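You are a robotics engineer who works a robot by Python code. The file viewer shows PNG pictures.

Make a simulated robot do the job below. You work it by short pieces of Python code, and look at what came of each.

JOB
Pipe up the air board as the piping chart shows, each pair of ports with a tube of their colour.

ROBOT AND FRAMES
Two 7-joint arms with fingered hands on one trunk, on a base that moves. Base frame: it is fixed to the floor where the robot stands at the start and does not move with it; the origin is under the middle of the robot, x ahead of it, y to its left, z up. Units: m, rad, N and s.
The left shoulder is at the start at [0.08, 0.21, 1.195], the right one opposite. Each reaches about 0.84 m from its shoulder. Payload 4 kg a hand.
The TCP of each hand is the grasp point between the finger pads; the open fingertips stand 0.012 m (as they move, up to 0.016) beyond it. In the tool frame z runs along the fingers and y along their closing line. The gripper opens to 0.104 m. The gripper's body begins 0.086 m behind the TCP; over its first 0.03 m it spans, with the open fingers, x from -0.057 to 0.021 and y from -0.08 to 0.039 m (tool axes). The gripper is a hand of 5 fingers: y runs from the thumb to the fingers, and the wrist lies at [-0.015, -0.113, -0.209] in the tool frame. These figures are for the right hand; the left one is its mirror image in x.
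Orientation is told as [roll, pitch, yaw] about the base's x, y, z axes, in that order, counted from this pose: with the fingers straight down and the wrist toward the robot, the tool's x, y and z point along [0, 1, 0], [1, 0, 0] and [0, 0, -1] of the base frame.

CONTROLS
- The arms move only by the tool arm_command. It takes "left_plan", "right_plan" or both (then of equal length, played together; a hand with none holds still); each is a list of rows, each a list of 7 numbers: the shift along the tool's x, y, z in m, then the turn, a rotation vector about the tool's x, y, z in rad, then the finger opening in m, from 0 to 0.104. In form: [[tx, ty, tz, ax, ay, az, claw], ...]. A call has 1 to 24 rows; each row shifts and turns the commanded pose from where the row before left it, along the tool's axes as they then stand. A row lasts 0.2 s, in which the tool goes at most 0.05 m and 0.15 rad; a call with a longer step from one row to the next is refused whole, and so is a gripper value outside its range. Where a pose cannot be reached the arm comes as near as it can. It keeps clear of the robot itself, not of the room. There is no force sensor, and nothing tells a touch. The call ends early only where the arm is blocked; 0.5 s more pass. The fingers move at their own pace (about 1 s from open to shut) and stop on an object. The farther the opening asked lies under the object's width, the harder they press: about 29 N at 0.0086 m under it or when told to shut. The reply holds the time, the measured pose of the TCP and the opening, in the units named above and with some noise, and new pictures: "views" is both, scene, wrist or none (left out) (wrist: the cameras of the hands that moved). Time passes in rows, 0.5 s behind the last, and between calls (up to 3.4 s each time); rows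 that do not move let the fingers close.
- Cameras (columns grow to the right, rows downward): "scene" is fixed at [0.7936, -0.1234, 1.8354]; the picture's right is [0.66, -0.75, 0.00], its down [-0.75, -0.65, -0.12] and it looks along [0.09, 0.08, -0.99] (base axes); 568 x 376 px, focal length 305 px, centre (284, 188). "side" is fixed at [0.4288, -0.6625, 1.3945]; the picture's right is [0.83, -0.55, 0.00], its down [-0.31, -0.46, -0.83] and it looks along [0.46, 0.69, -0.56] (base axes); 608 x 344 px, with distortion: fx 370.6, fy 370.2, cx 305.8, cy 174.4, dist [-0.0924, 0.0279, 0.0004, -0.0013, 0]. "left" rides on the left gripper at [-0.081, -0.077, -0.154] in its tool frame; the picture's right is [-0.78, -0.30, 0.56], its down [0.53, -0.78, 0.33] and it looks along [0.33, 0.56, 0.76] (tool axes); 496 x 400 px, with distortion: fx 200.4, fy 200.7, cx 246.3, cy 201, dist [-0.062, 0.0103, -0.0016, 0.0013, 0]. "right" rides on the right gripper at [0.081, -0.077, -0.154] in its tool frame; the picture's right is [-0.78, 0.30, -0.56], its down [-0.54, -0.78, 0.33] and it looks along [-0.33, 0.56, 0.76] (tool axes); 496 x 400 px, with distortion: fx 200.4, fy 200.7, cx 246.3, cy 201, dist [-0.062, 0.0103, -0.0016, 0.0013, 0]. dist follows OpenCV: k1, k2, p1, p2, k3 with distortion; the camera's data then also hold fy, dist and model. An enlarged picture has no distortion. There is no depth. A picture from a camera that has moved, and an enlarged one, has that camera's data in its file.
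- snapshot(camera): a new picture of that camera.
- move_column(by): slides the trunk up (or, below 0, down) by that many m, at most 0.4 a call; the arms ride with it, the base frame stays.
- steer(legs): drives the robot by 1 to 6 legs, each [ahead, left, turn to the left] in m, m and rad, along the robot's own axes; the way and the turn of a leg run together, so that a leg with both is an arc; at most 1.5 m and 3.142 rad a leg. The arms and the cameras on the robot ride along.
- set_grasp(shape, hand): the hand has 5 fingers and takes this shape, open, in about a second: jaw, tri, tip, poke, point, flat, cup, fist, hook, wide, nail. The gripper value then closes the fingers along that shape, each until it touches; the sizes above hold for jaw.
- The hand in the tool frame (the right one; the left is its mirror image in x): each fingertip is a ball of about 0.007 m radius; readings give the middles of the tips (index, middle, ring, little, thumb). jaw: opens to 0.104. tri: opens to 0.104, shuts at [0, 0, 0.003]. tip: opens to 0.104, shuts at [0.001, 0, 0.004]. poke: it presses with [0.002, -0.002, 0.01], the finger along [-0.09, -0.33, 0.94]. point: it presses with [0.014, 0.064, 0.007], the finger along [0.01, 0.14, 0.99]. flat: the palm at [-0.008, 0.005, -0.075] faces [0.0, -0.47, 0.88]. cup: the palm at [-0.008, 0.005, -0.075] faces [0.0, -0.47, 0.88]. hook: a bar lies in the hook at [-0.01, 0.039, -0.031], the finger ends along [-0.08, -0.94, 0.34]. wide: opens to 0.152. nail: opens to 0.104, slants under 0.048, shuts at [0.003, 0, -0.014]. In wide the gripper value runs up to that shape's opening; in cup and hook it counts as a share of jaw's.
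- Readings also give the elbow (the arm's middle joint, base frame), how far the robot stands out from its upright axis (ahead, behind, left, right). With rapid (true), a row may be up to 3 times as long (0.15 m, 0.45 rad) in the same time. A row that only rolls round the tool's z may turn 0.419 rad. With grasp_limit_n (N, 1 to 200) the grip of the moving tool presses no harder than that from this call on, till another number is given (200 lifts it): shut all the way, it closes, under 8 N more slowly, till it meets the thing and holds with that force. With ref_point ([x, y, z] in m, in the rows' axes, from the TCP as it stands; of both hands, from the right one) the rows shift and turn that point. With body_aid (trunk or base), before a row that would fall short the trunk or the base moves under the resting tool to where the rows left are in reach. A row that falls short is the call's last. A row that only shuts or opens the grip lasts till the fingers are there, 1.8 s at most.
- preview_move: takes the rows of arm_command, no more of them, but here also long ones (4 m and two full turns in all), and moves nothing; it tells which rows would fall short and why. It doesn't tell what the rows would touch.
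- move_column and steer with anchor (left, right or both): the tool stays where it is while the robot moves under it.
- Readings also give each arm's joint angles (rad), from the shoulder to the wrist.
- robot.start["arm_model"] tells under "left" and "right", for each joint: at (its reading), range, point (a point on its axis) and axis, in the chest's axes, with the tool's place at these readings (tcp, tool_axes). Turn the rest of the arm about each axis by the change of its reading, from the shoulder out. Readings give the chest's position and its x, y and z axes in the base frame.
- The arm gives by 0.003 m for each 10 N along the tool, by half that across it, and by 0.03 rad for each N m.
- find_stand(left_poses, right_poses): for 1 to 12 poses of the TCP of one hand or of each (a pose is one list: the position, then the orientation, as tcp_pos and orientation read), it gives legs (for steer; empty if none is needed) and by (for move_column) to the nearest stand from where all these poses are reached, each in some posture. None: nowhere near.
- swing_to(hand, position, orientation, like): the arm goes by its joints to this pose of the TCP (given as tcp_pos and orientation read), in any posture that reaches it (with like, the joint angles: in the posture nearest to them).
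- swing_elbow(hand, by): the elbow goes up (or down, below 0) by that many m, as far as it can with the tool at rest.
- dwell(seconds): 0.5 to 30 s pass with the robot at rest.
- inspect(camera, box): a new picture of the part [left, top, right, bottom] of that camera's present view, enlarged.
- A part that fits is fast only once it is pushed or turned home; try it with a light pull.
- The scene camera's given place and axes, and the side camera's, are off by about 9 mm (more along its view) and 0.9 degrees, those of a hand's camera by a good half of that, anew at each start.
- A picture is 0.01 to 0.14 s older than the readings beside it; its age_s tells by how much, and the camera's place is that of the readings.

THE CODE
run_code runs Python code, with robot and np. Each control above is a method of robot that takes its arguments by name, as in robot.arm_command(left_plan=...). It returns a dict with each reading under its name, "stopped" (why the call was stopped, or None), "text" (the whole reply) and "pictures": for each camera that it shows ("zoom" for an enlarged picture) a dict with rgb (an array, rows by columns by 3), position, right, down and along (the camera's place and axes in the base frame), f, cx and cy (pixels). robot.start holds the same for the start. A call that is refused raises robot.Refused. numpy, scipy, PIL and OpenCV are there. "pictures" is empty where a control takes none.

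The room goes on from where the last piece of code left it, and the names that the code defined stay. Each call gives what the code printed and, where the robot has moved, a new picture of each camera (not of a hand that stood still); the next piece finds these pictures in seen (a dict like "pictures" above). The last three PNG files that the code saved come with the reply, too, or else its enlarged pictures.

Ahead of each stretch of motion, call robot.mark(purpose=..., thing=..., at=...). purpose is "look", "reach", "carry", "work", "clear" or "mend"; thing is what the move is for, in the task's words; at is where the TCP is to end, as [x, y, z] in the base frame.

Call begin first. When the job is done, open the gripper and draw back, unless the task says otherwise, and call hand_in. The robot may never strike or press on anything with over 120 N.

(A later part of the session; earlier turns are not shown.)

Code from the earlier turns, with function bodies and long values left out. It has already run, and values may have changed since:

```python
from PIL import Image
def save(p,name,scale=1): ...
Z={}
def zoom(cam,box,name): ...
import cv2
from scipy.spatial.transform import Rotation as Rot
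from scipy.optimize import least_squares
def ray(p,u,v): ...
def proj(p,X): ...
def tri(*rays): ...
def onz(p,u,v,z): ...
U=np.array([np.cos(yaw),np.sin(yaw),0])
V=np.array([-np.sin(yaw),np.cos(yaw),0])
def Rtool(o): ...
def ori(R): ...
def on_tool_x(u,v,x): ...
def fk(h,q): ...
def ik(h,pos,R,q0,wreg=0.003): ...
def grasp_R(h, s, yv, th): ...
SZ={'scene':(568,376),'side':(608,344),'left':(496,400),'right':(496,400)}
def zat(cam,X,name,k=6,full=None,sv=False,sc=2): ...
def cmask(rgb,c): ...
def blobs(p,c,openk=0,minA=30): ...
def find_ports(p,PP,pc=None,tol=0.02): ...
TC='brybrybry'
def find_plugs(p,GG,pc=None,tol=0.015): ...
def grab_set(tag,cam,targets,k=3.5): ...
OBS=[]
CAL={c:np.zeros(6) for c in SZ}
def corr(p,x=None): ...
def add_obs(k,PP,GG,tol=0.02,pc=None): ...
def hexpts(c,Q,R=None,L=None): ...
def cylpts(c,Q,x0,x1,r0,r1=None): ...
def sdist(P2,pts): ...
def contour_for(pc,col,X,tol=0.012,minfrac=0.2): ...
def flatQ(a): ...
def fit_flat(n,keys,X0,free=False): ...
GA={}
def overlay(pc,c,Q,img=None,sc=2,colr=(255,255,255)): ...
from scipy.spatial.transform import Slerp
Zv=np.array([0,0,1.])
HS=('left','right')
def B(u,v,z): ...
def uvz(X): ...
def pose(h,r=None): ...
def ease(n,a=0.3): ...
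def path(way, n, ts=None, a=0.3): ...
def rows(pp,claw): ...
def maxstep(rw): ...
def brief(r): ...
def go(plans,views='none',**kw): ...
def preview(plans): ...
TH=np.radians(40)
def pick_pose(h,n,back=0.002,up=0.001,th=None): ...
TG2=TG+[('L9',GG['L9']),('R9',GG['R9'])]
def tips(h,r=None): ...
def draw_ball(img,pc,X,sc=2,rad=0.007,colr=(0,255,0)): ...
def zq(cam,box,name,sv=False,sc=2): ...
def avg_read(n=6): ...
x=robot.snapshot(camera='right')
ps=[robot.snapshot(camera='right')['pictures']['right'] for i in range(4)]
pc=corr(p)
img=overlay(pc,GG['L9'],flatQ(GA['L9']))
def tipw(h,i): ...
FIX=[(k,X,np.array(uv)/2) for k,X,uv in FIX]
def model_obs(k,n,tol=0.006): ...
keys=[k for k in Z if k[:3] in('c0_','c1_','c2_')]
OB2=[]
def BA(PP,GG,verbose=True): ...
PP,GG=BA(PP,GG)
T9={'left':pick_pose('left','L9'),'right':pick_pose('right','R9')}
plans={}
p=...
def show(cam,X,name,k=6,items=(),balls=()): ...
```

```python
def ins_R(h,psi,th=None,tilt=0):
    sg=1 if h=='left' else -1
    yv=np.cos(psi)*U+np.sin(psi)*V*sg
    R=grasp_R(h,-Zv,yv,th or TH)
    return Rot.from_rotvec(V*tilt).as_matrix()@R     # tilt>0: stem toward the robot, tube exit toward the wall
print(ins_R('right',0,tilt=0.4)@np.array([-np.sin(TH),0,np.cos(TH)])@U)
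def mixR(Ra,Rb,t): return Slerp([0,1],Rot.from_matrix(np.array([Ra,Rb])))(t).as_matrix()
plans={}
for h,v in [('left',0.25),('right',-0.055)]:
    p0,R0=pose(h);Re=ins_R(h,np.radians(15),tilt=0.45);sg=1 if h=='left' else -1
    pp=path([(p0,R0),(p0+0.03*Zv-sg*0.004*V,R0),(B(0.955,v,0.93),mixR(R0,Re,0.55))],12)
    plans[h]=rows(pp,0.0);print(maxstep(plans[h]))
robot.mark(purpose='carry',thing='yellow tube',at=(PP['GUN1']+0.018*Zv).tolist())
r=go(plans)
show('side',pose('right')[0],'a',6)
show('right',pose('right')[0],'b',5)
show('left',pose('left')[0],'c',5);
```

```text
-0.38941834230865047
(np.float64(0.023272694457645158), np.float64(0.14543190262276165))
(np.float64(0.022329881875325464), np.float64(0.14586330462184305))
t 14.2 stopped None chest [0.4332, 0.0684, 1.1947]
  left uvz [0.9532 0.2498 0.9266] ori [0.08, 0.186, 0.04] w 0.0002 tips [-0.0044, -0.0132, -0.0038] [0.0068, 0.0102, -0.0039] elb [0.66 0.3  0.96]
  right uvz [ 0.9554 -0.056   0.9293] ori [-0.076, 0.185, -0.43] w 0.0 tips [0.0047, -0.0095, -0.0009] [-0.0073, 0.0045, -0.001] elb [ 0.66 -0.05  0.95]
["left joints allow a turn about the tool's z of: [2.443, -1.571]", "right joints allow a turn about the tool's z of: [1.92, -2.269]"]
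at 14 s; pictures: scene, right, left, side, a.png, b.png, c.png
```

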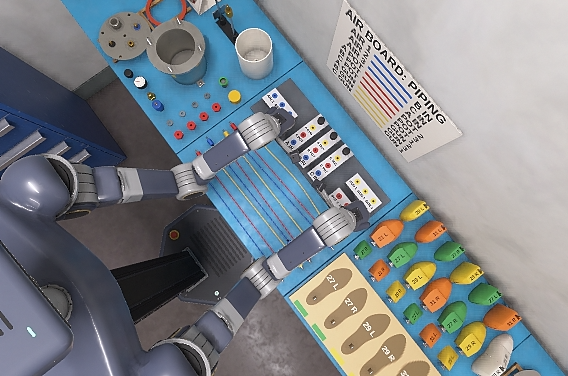

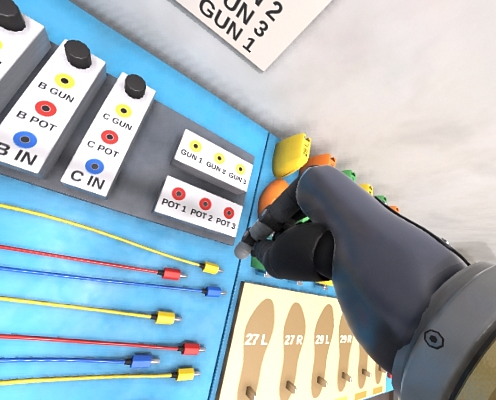

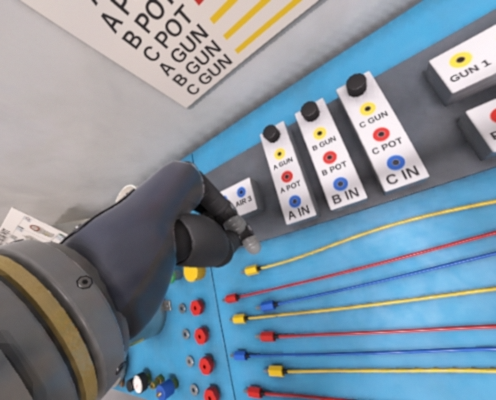

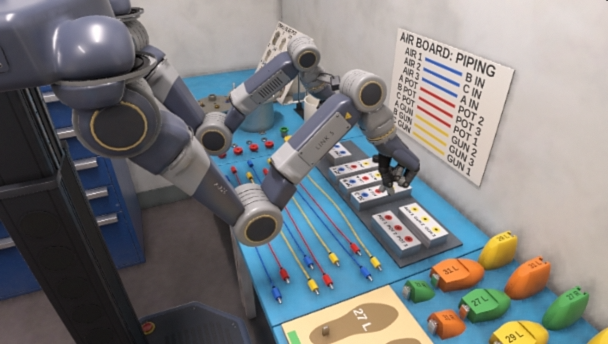

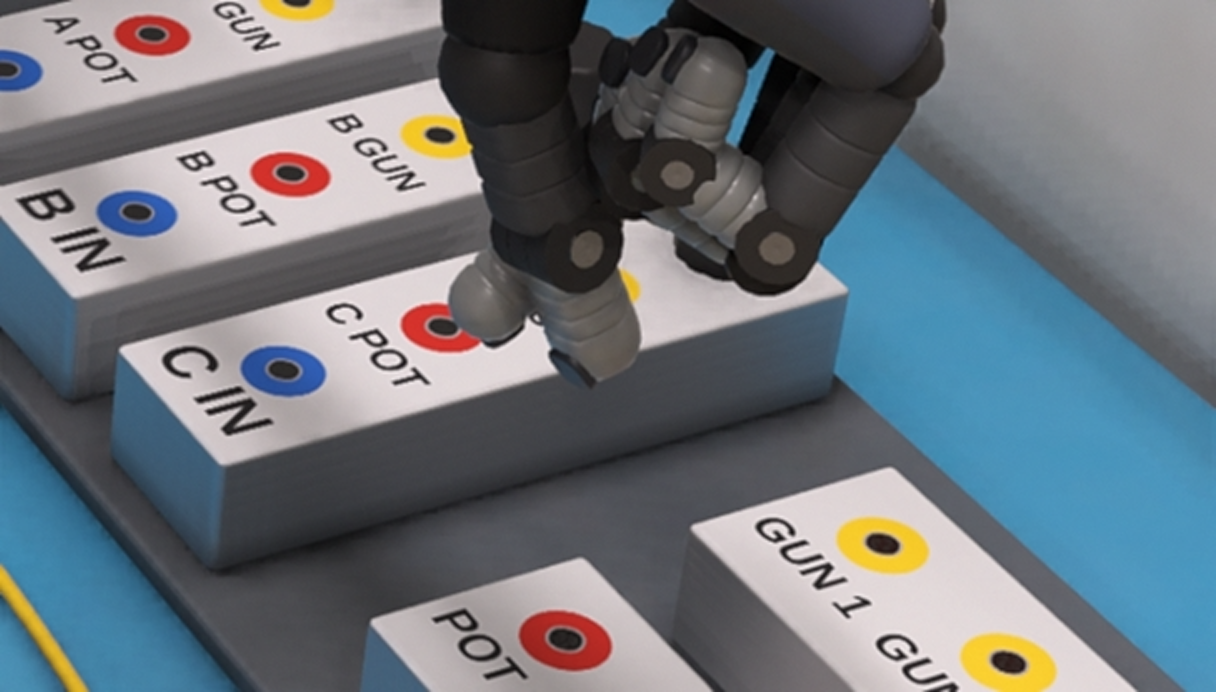

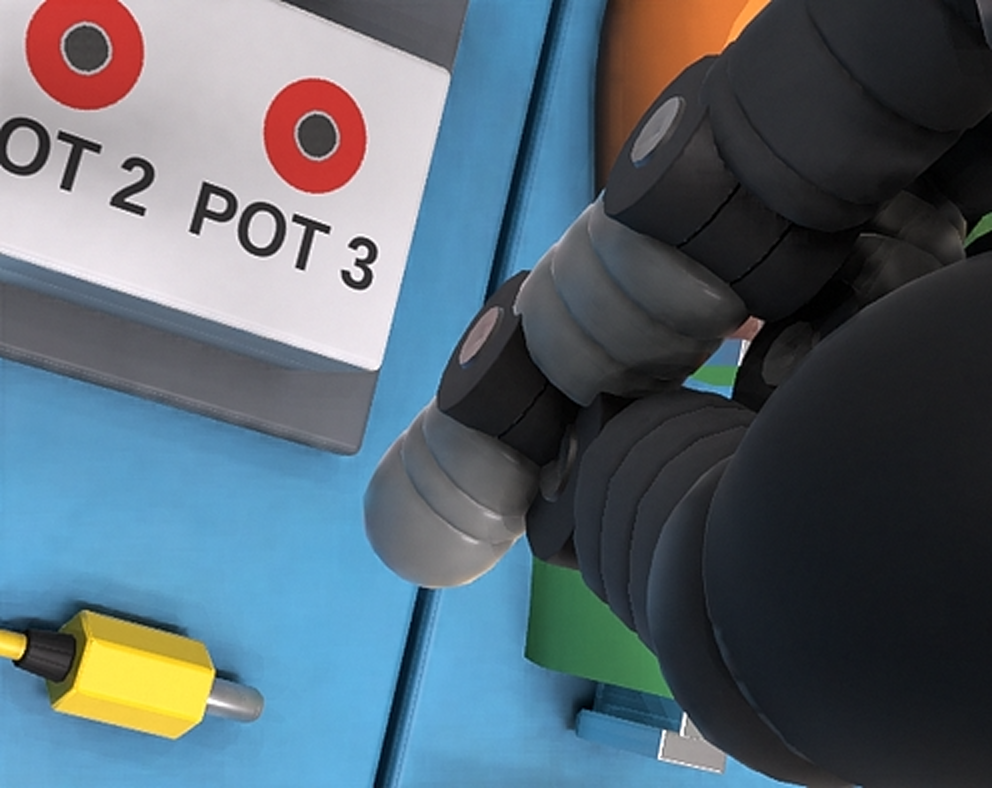

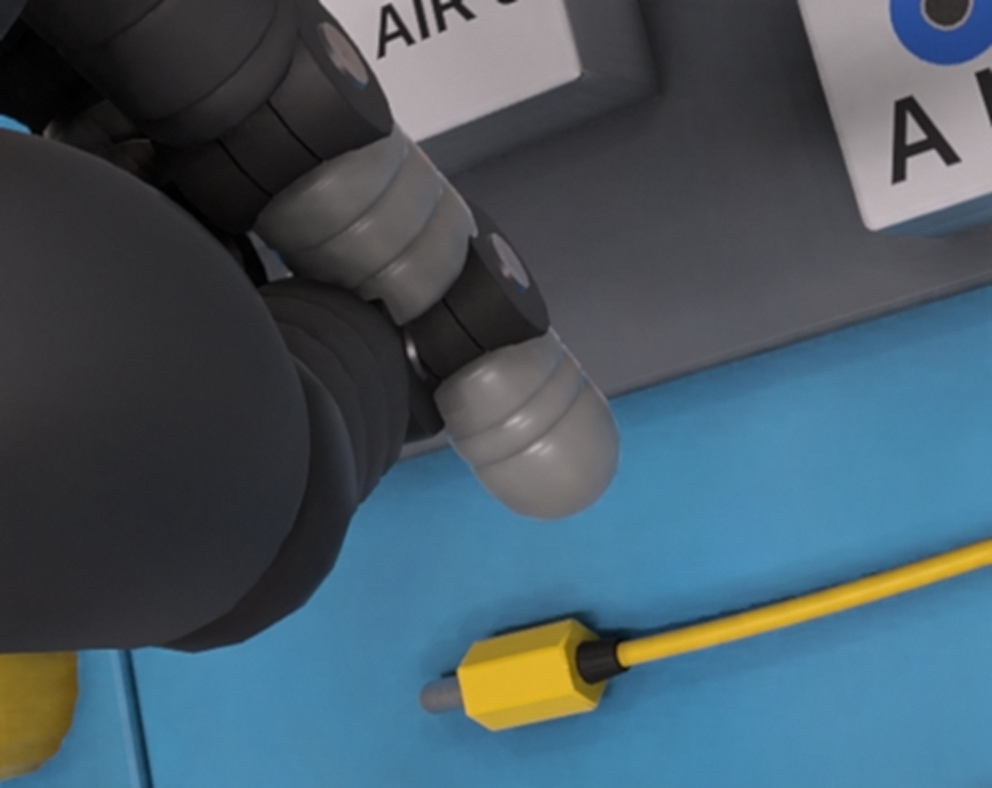

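```python
GGo=dict(GG)
new=grab_set('c3','right',TG2)+grab_set('c3','left',TG2)
for k in new:
    o={n:v+0.5 for n,v in find_ports(Z[k],PP,corr(Z[k]),0.008).items()}
    for n in GG:
        if n[1]=='9': continue
        uv=model_obs(k,n)
        if uv is not None: o[n]=uv
    if o: OBS.append((k,o))
PP,GG=BA(PP,GG)
for n in ['AIR1','CGUN','GUN1','L9','R9']: print(n,uvz({**PP,**GG}[n]))
def relocate(n,cams,guess=None,tol=0.025,tag='m'):
    X0=GG[n] if guess is None else guess;D=[]
    for cam in cams:
        full=robot.snapshot(camera=cam)['pictures'][cam];W,H=SZ[cam]
        if (X0-full['position'])@full['along']<0.05: continue
        u,v=proj(full,X0)
        if not(5<u<W-5 and 5<v<H-5): continue
        pc=corr(zat(cam,X0,f'{tag}_{cam}_{n}',k=6 if cam in('side','scene') else 4,full=full))
        cn,s=contour_for(pc,TC[int(n[1])-1],X0,tol,0.4)
        if cn is not None: D.append((pc,cn,s))
    if not D: print(n,'not seen');return None
    Xs=[onz(pc,*cn.mean(0),GG[n][2]) for pc,cn,s in D];X1=np.median(Xs,0)
    def f(x):
        P=hexpts(np.r_[x[:2],GG[n][2]],flatQ(x[2]))
        return np.concatenate([(sdist(proj(pc,P),cn)+0.5)/s/0.0003 for pc,cn,s in D])
    o=min([least_squares(f,np.r_[X1[:2],GA[n]+da],loss='cauchy',x_scale=[.001,.001,.05]) for da in(-0.3,0,0.3)],key=lambda o:o.cost)
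    X=np.r_[o.x[:2],GG[n][2]]
    print(n,[d[0]['cam'] for d in D],'moved',(uvz(X-GG[n])*1e3).round(1),'turn',round(np.degrees(o.x[2]-GA[n]),1),'inl',round(np.mean(np.abs(o.fun)<2),2))
    return X,o.x[2],D
res={n:relocate(n,['left','right','side','scene']) for n in['L9','R9']}
for n,nm in [('L9','a.png'),('R9','b.png')]:
    X,a,D=res[n];Image.fromarray(overlay(D[0][0],X,flatQ(a))).save(nm)
im=Image.fromarray(np.asarray(Z['v_a']['rgb']).astype('uint8'));im.crop((230,130,380,260)).resize((900,780),Image.LANCZOS).save('c.png')
```

```text
scene [ 0.0014  0.0025  0.0136 -0.0005 -0.0005 -0.0023] sd [0.0023 0.0024 0.0012 0.0022 0.0022 0.0011]
side [0.0042 0.0063 0.0008 0.0043 0.0057 0.0059] sd [0.0012 0.0009 0.0012 0.0008 0.0012 0.001 ]
left [-0.002   0.     -0.0047 -0.0081  0.0086 -0.0047] sd [0.0006 0.0007 0.0007 0.0012 0.0011 0.0011]
right [-0.0007 -0.0032  0.0055 -0.0009 -0.003  -0.0009] sd [0.0006 0.0006 0.0006 0.001  0.0012 0.001 ]
sd pts [0.0008 0.0006 0.0008 0.0006] 0.0005505874271854763 0.0005523556067297909
c2_right_tipFIX [[-0.4 -0.7]]
c2_right_tipFIX [[-0.4  1. ]]
c2_left_tipFIX [[ 0.1 -1.2]]
c2_left_tipFIX [[-0.1 -0.8]]
c2_side_tipFIX [[0.1 0.2]]
c2_side_tipFIX [[-0.9  0.7]]
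c2_scene_tipRFIX [[-0.5  0.9]]
c2_scene_tipLFIX [[ 0.2 -0.1]]
c0_left [ 0.0002 -0.0005 -0.0002  0.0006  0.0001  0.0007]
c0_right [-0.0002 -0.0002 -0.0007  0.0005 -0.0015  0.0001]
c1_left [-0.0007  0.0007  0.0002 -0.0001 -0.0003  0.0006]
c1_right [ 0.0003 -0.0001  0.0002  0.0001  0.0003 -0.0005]
c2_left [-0.     -0.0003  0.0003  0.0001  0.0001 -0.0007]
c2_right [-0.0003 -0.0002 -0.0002 -0.     -0.0001  0.0002]
c3_left [ 0.0002  0.0009 -0.0004 -0.0022  0.0002 -0.0008]
c3_right [ 0.0003  0.0007  0.0008 -0.0006  0.0007  0.0002]
AIR1 [1.0526 0.4041 0.8004]
CGUN [1.0858 0.0966 0.8004]
GUN1 [ 1.0879 -0.0074  0.8004]
L9 [0.9275 0.3554 0.7678]
R9 [ 0.928  -0.1006  0.7678]
L9 ['left'] moved [-7.7 -0.4  0. ] turn 0.8 inl 0.83
R9 ['right', 'side'] moved [-9.   1.5  0. ] turn -3.0 inl 0.75
at 14 s; pictures: a.png, b.png, c.png
```

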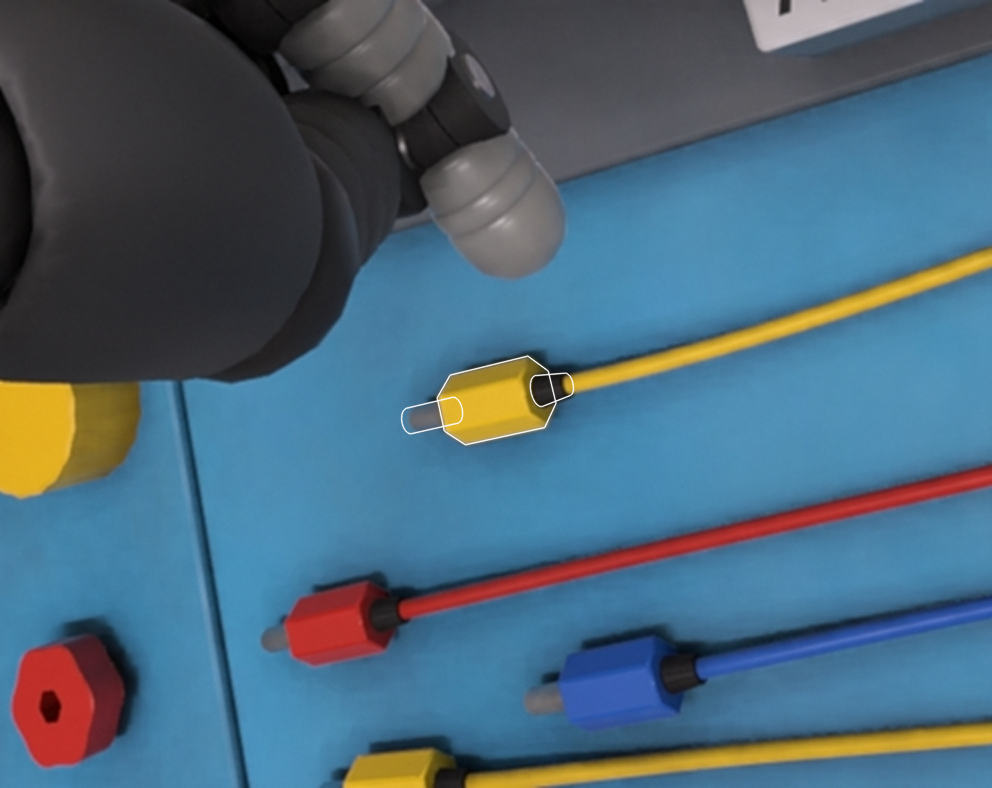

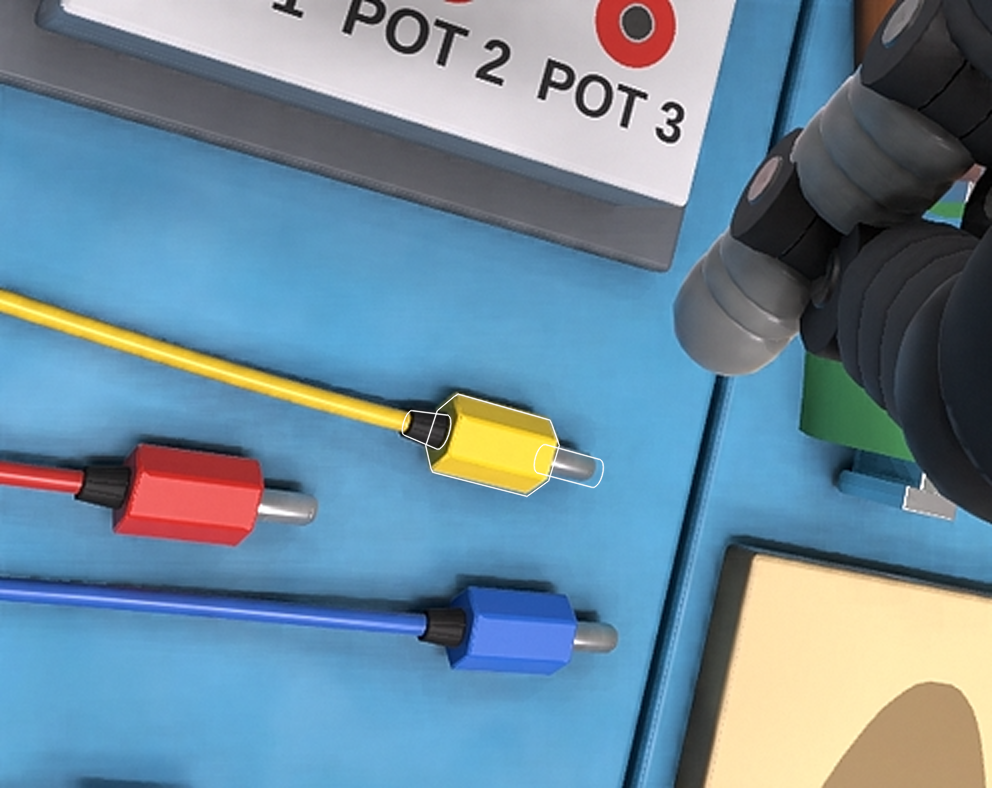

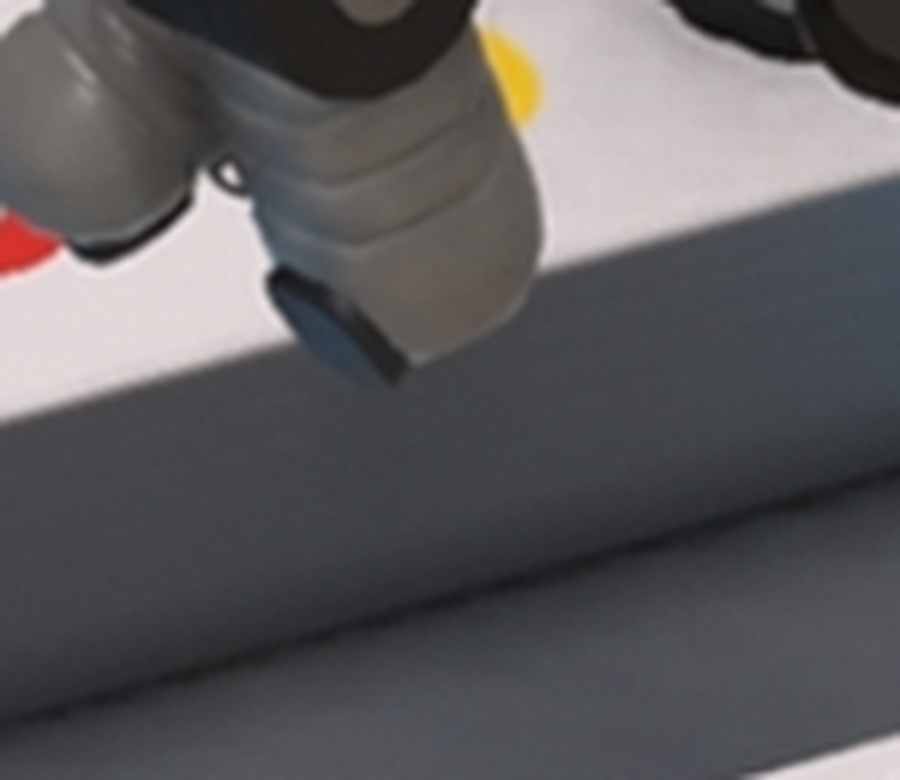

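```python
for n in['L9','R9']: GG[n],GA[n]=res[n][0],res[n][1]
OBS[:]=[(k,{n:v for n,v in o.items() if n not in('L9','R9')}) for k,o in OBS];OBS[:]=[x for x in OBS if x[1]]
T9={'left':pick_pose('left','L9',back=0.001,up=-0.0005),'right':pick_pose('right','R9',back=0.001,up=-0.0005)}
plans={}
for h in HS:
    p,R=T9[h];p0,R0=pose(h);pp=path([(p0,R0),(p+0.04*Zv,R),(p,R)],16,ts=[0,0.72,1])
    plans[h]=rows(pp,np.r_[[0.03]*10,[0.025]*6]);print(maxstep(plans[h]),uvz(p))
robot.mark(purpose='mend',thing='yellow tube',at=T9['right'][0].tolist())
r=go(plans,grasp_limit_n=8)
for h in HS: print(h,[uvz(t-GG[h[0].upper()+'9'])*1e3 for t in tips(h)])
show('side',GG['R9'],'a',6,[(GG['R9'],flatQ(GA['R9']))],tips('right'))
show('right',GG['R9'],'b',5,[(GG['R9'],flatQ(GA['R9']))],tips('right'))
show('left',GG['L9'],'c',5,[(GG['L9'],flatQ(GA['L9']))],tips('left'));
```

```text
(np.float64(0.020353815294428222), np.float64(0.12834785549766367)) [0.9201 0.3514 0.7695]
(np.float64(0.015473126701922217), np.float64(0.12711056450511593)) [ 0.9195 -0.0955  0.7695]
t 17.7 stopped None chest [0.4321, 0.0689, 1.1944]
  left uvz [0.9206 0.3512 0.7713] ori [0.866, -0.007, -0.189] w 0.0261 tips [0.0001, 0.0183, 0.0037] [-0.0002, -0.0198, 0.0029] elb [0.55 0.35 0.9 ]
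  right uvz [ 0.9187 -0.0949  0.7692] ori [-0.875, 0.001, -0.239] w 0.0238 tips [-0.0002, 0.0193, 0.0049] [0.0, -0.0211, 0.0032] elb [ 0.54 -0.06  0.9 ]
["left joints allow a turn about the tool's z of: [2.443, -1.396]", "right joints allow a turn about the tool's z of: [1.396, -2.443]"]
left [array([19.1825, -0.8442,  1.3108]), array([-18.9151,  -1.8004,   1.3339])]
right [array([18.7237, -0.5005, -1.603 ]), array([-21.5667,   2.7887,  -0.6264])]
at 18 s; pictures: scene, right, left, side, a.png, b.png, c.png
```

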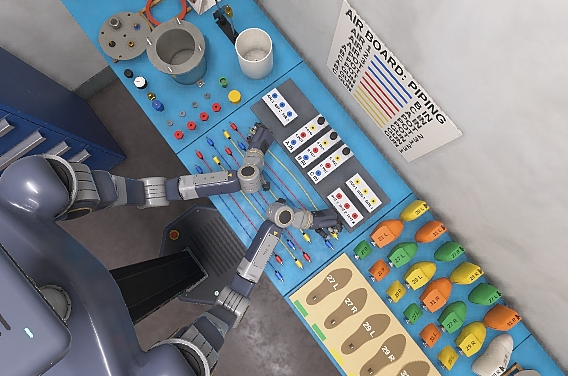

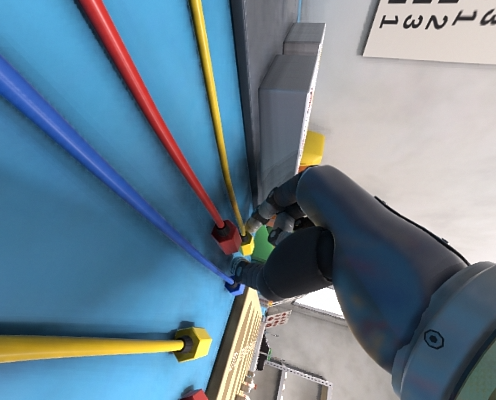

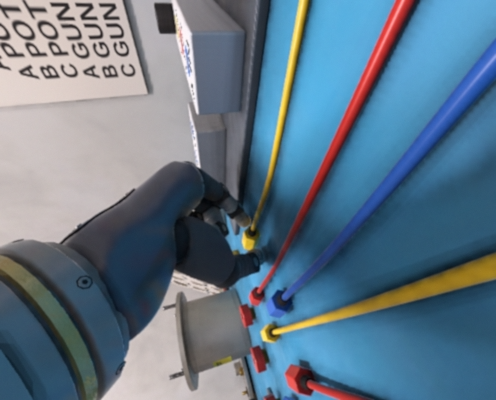

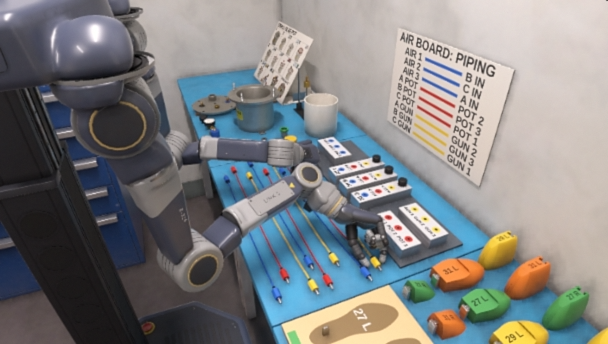

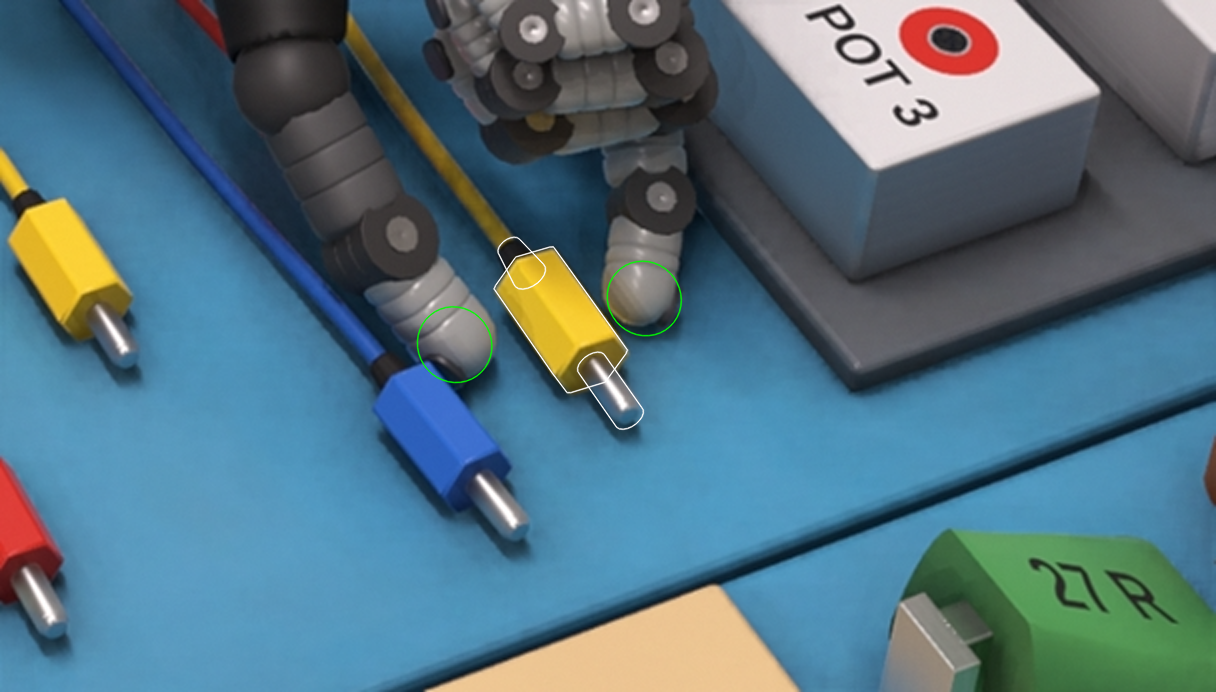

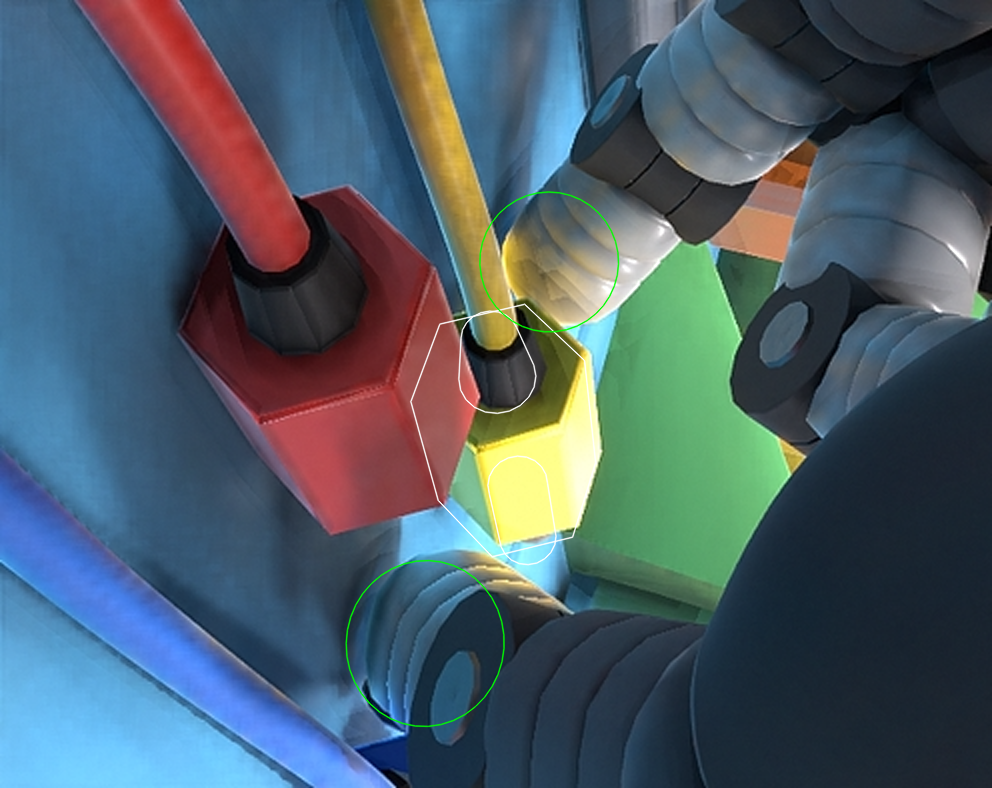

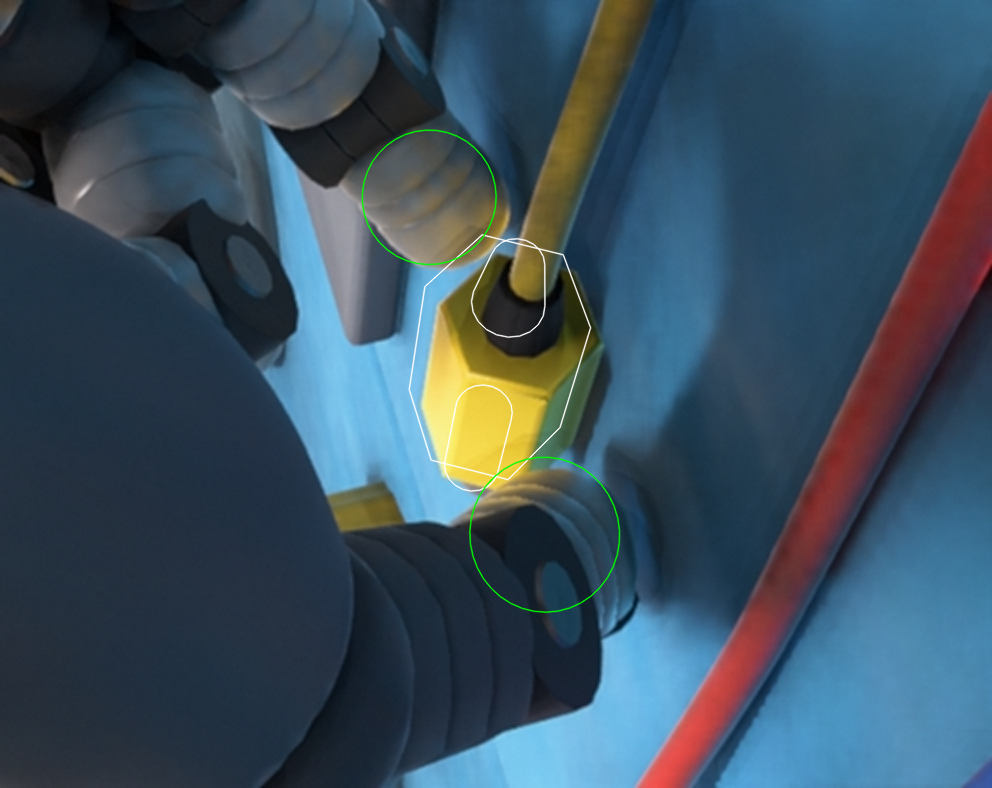

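```python
CMD={h:(T9[h][0].copy(),T9[h][1].copy()) for h in HS}
def wrow(h,d,claw):
    R=CMD[h][1];return [float(v) for v in np.r_[R.T@d,0,0,0,claw]]
plans={'left':[wrow('left',-0.0015*Zv,0.025),[0]*6+[0.0]],'right':[[0]*6+[0.025],[0]*6+[0.0]]}
robot.mark(purpose='reach',thing='yellow tube',at=T9['right'][0].tolist())
r=go(plans,grasp_limit_n=8)
for h in HS: print(h,[uvz(t-GG[h[0].upper()+'9'])*1e3 for t in tips(h)])
show('side',GG['R9'],'a',6,[(GG['R9'],flatQ(GA['R9']))],tips('right'))
show('right',GG['R9'],'b',6,[(GG['R9'],flatQ(GA['R9']))],tips('right'))
show('left',GG['L9'],'c',6,[(GG['L9'],flatQ(GA['L9']))],tips('left'));
```

```text
t 18.6 stopped None chest [0.4323, 0.0687, 1.1943]
  left uvz [0.9221 0.3511 0.7708] ori [0.867, -0.009, -0.192] w 0.0116 tips [0.0004, 0.015, 0.005] [-0.0003, -0.0148, 0.0031] elb [0.55 0.35 0.9 ]
  right uvz [ 0.9195 -0.0939  0.7709] ori [-0.874, -0.003, -0.239] w 0.0042 tips [-0.0001, 0.0135, 0.0052] [0.0008, -0.0143, 0.0038] elb [ 0.54 -0.06  0.9 ]
["left joints allow a turn about the tool's z of: [2.443, -1.396]", "right joints allow a turn about the tool's z of: [1.396, -2.443]"]
left [array([17.3508,  0.1611,  0.2081]), array([-12.4523,  -1.7702,   0.6358])]
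right [array([13.7631,  0.5799, -0.1163]), array([-13.9321,   3.5077,   0.0085])]
at 19 s; pictures: scene, right, left, side, a.png, b.png, c.png
```

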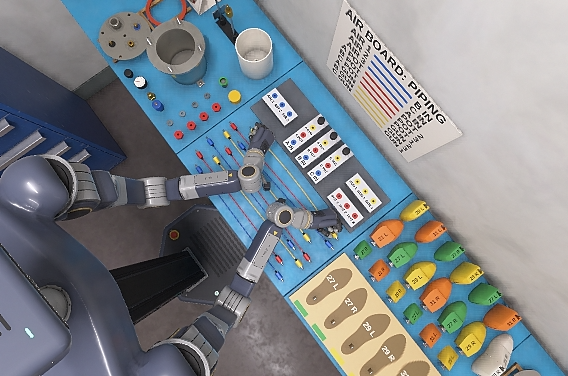

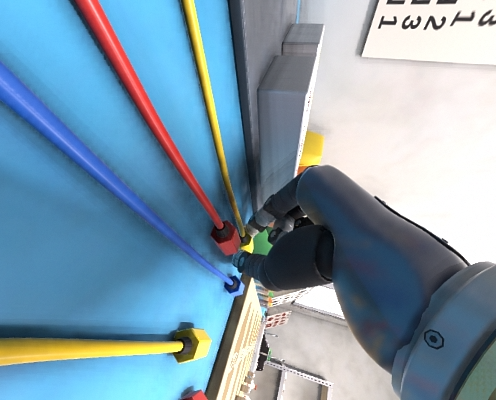

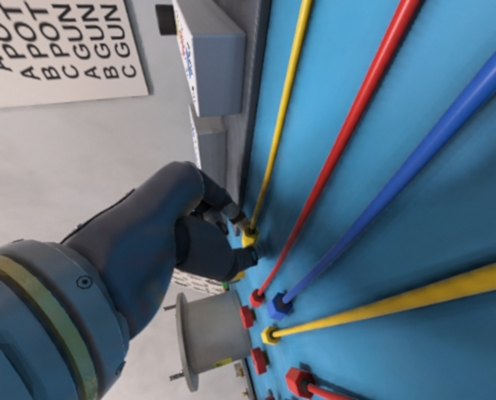

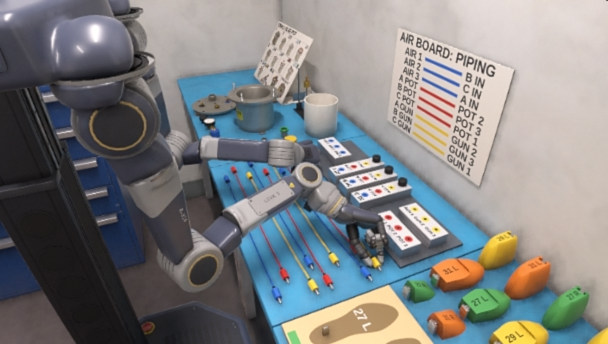

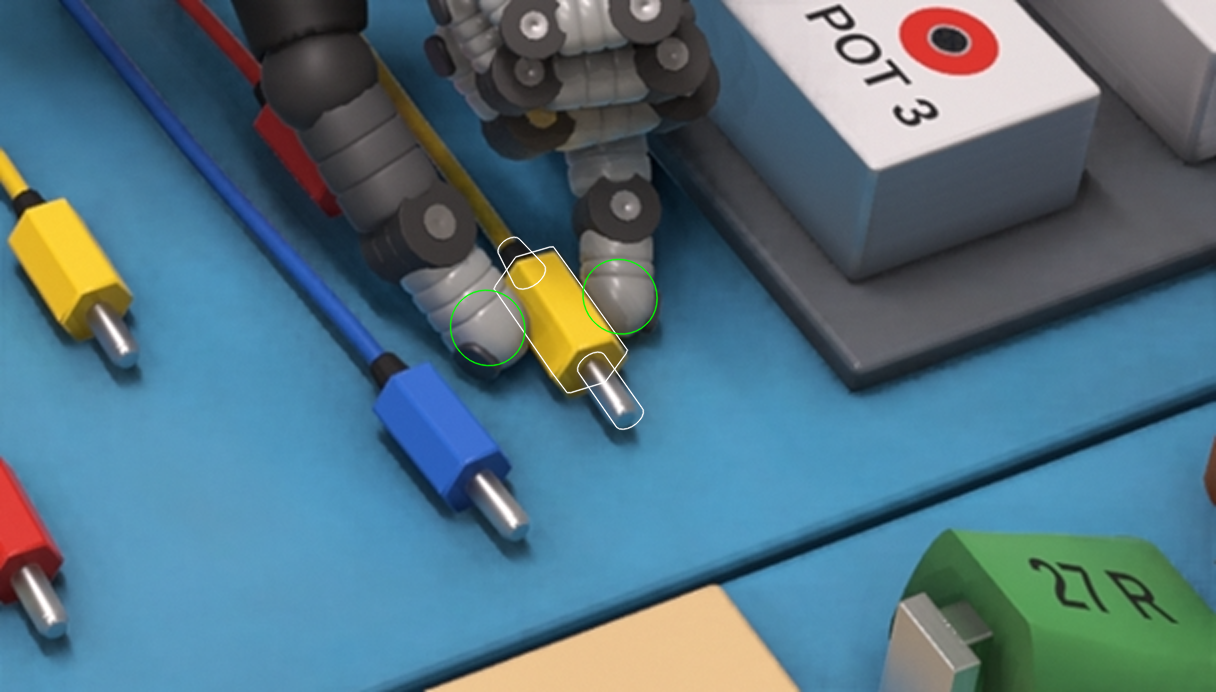

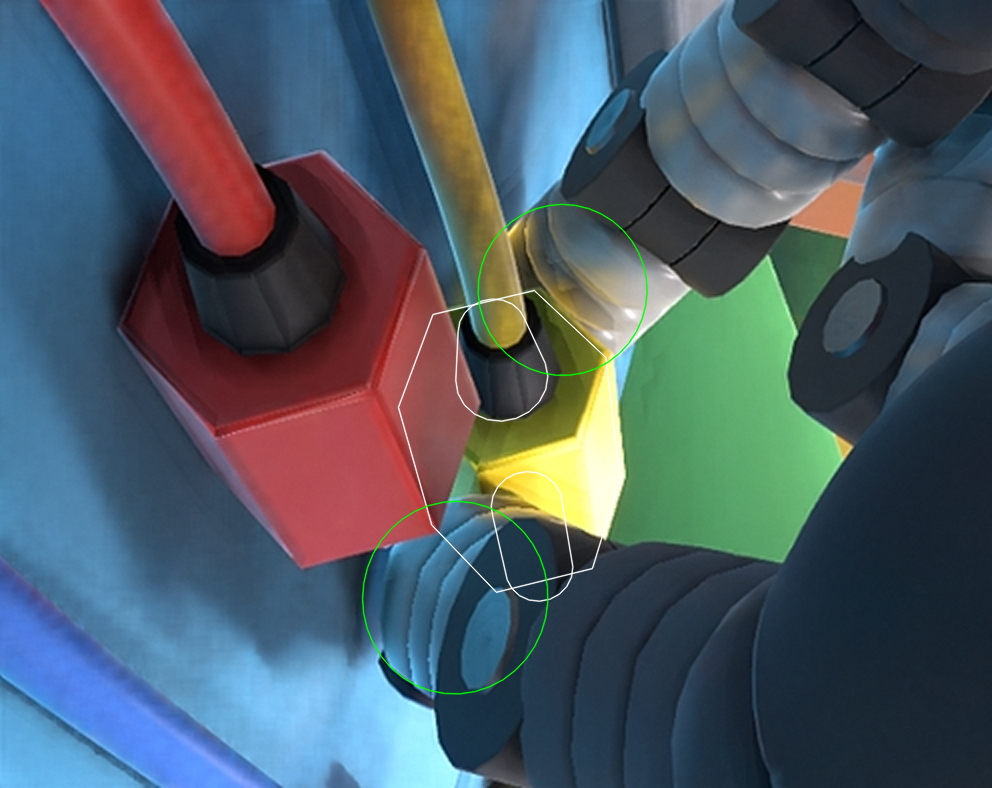

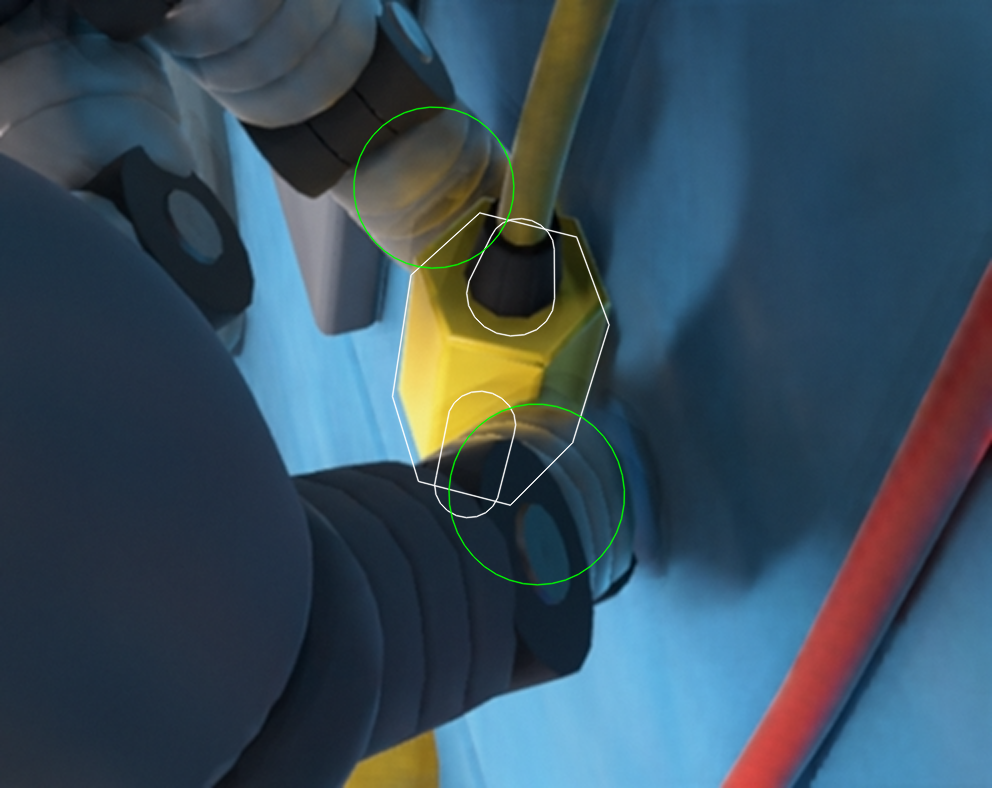

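```python
plans={}
for h in HS:
    p0,R0=pose(h);sg=1 if h=='left' else -1
    pp=path([(p0,R0),(p0+0.045*Zv-sg*0.008*V,R0)],5)
    plans[h]=rows(pp,0.0)
robot.mark(purpose='carry',thing='yellow tube',at=(PP['GUN1']+0.018*Zv).tolist())
r=go(plans)
show('side',pose('right')[0],'a',6,[],tips('right'))
show('right',pose('right')[0],'b',6,[],tips('right'))
show('left',pose('left')[0],'c',6,[],tips('left'));
```

```text
t 20.2 stopped None chest [0.4318, 0.0691, 1.1955]
  left uvz [0.922  0.3429 0.8127] ori [0.866, -0.004, -0.187] w 0.011 tips [-0.0012, 0.0116, 0.0038] [-0.0003, -0.0148, 0.0031] elb [0.56 0.35 0.9 ]
  right uvz [ 0.919  -0.0861  0.813 ] ori [-0.871, 0.006, -0.24] w 0.0077 tips [0.0011, 0.0124, 0.0054] [0.0002, -0.0138, 0.0028] elb [ 0.55 -0.06  0.9 ]
["left joints allow a turn about the tool's z of: [2.618, -1.571]", "right joints allow a turn about the tool's z of: [1.571, -2.618]"]
at 20 s; pictures: scene, right, left, side, a.png, b.png, c.png
```

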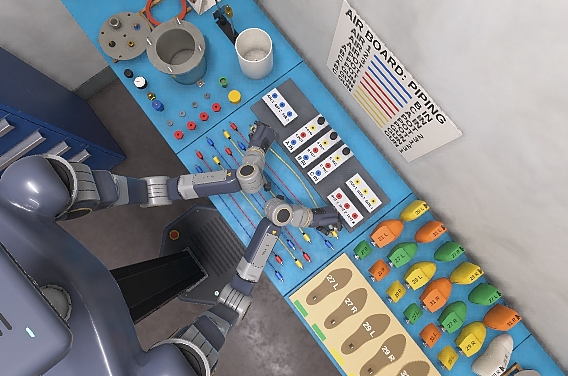

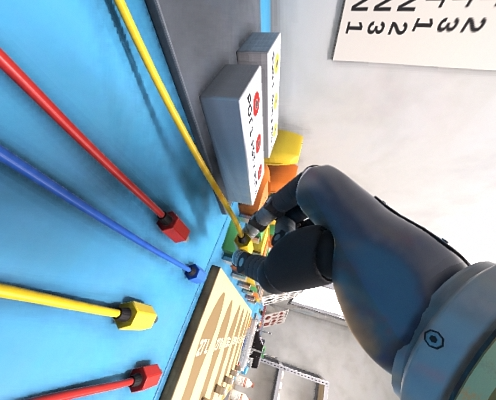

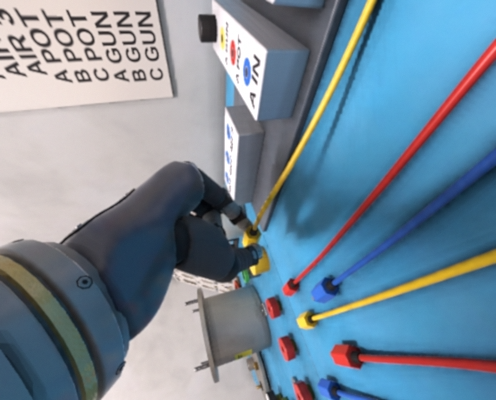

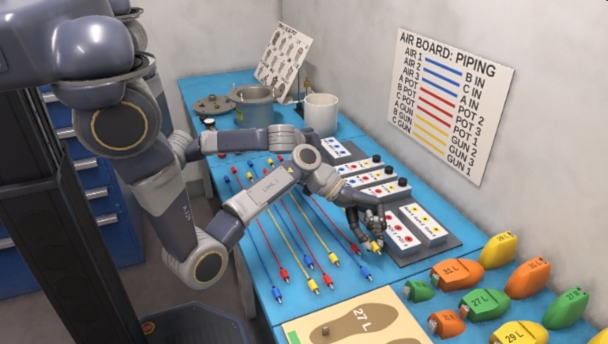

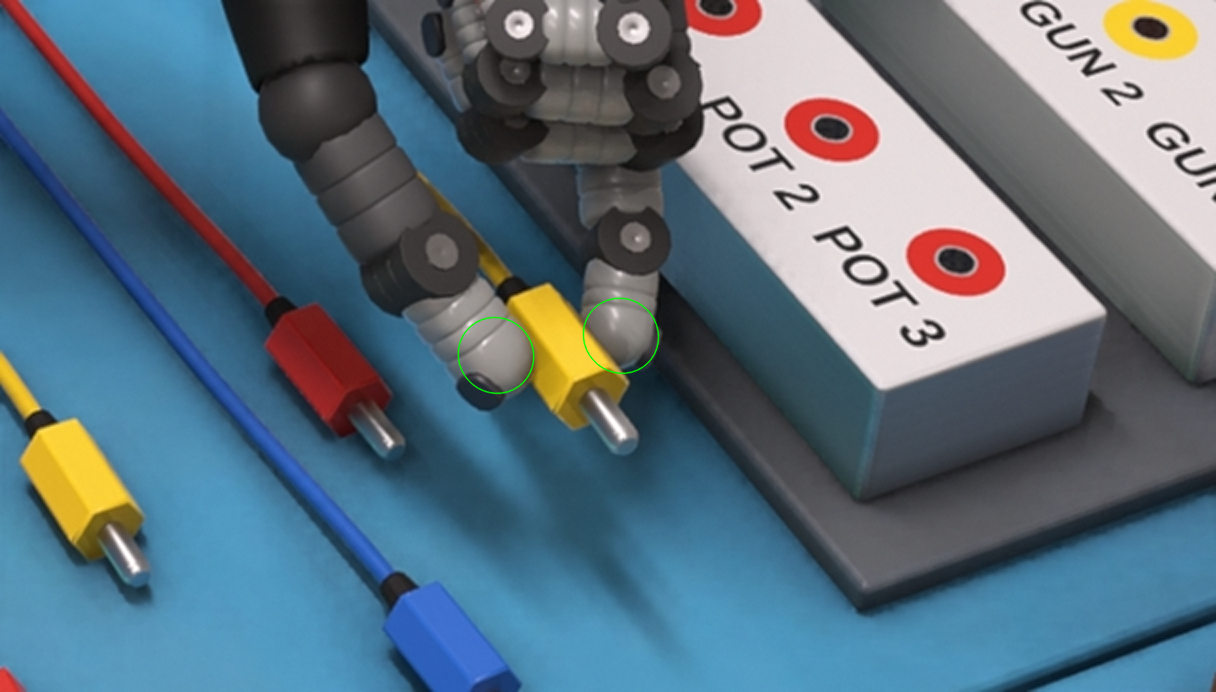

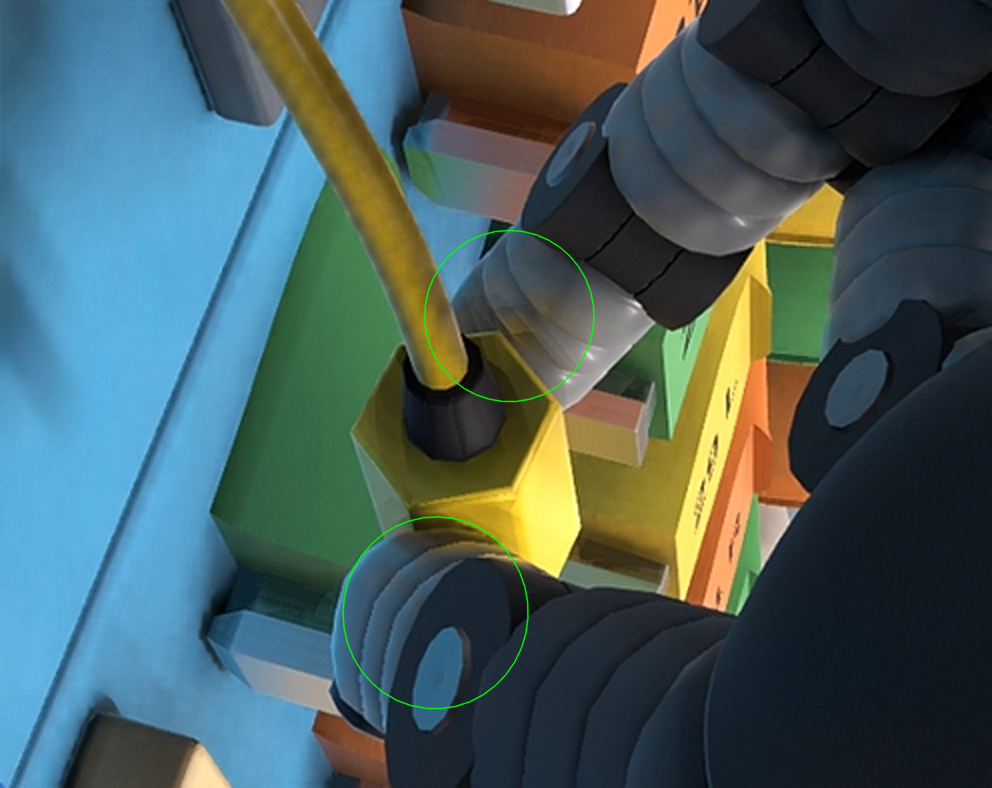

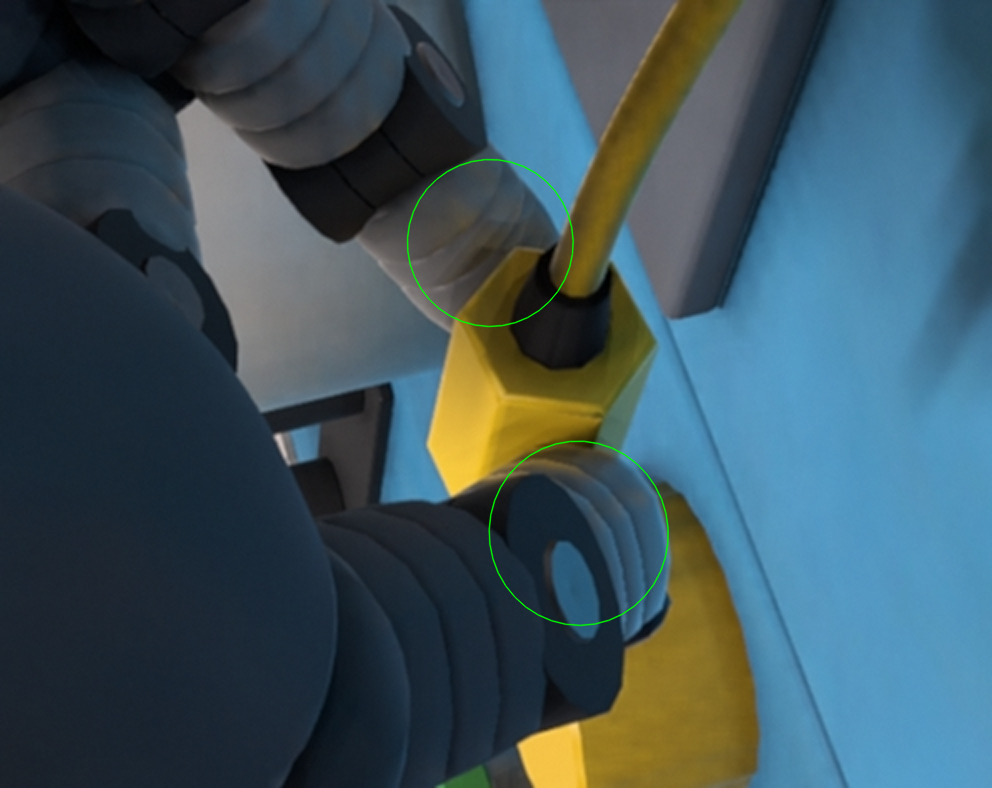

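```python
plans={}
for h,v in [('left',0.20),('right',-0.04)]:
    p0,R0=pose(h);Re=ins_R(h,np.radians(10),tilt=0.5);sg=1 if h=='left' else -1
    pp=path([(p0,R0),(B(0.94,0.5*(v+uvz(p0)[1])+sg*0.01,0.90),mixR(R0,Re,0.35)),(B(1.01,v,0.95),mixR(R0,Re,0.85))],16)
    plans[h]=rows(pp,0.0);print(maxstep(plans[h]))
preview(plans)
r=go(plans)
show('side',(pose('right')[0]+pose('left')[0])/2,'a',2.2)
show('right',pose('right')[0],'b',6,[],tips('right'))
show('left',pose('left')[0],'c',6,[],tips('left'));
```

```text
(np.float64(0.019479862542746463), np.float64(0.11127592361057946))
(np.float64(0.016298164625183246), np.float64(0.11133997841804653))
every row is in reach
left fingertips at the last pose, as now bent (base frame): [[1.038, 0.0, 0.943], [1.044, 0.031, 0.996], [1.041, 0.048, 0.998], [1.041, 0.06, 1.0], [1.014, 0.001, 0.954]]
right fingertips at the last pose, as now bent (base frame): [[0.992, -0.235, 0.942], [0.986, -0.267, 0.997], [0.977, -0.281, 0.998], [0.972, -0.293, 1.0], [0.97, -0.227, 0.954]]
t 24.0 stopped None chest [0.4342, 0.068, 1.1956]
  left uvz [1.0095 0.1997 0.9492] ori [-0.365, 0.405, 0.029] w 0.011 tips [-0.0012, 0.0116, 0.0038] [-0.0009, -0.0154, 0.0036] elb [0.7  0.28 1.  ]
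  right uvz [ 1.0092 -0.0414  0.9517] ori [0.366, 0.409, -0.426] w 0.0079 tips [0.0011, 0.0124, 0.0054] [0.0002, -0.0138, 0.0028] elb [ 0.72 -0.05  1.01]
["left joints allow a turn about the tool's z of: [1.745, -1.222]", "right joints allow a turn about the tool's z of: [1.396, -1.571]"]
at 24 s; pictures: scene, right, left, side, a.png, b.png, c.png
```

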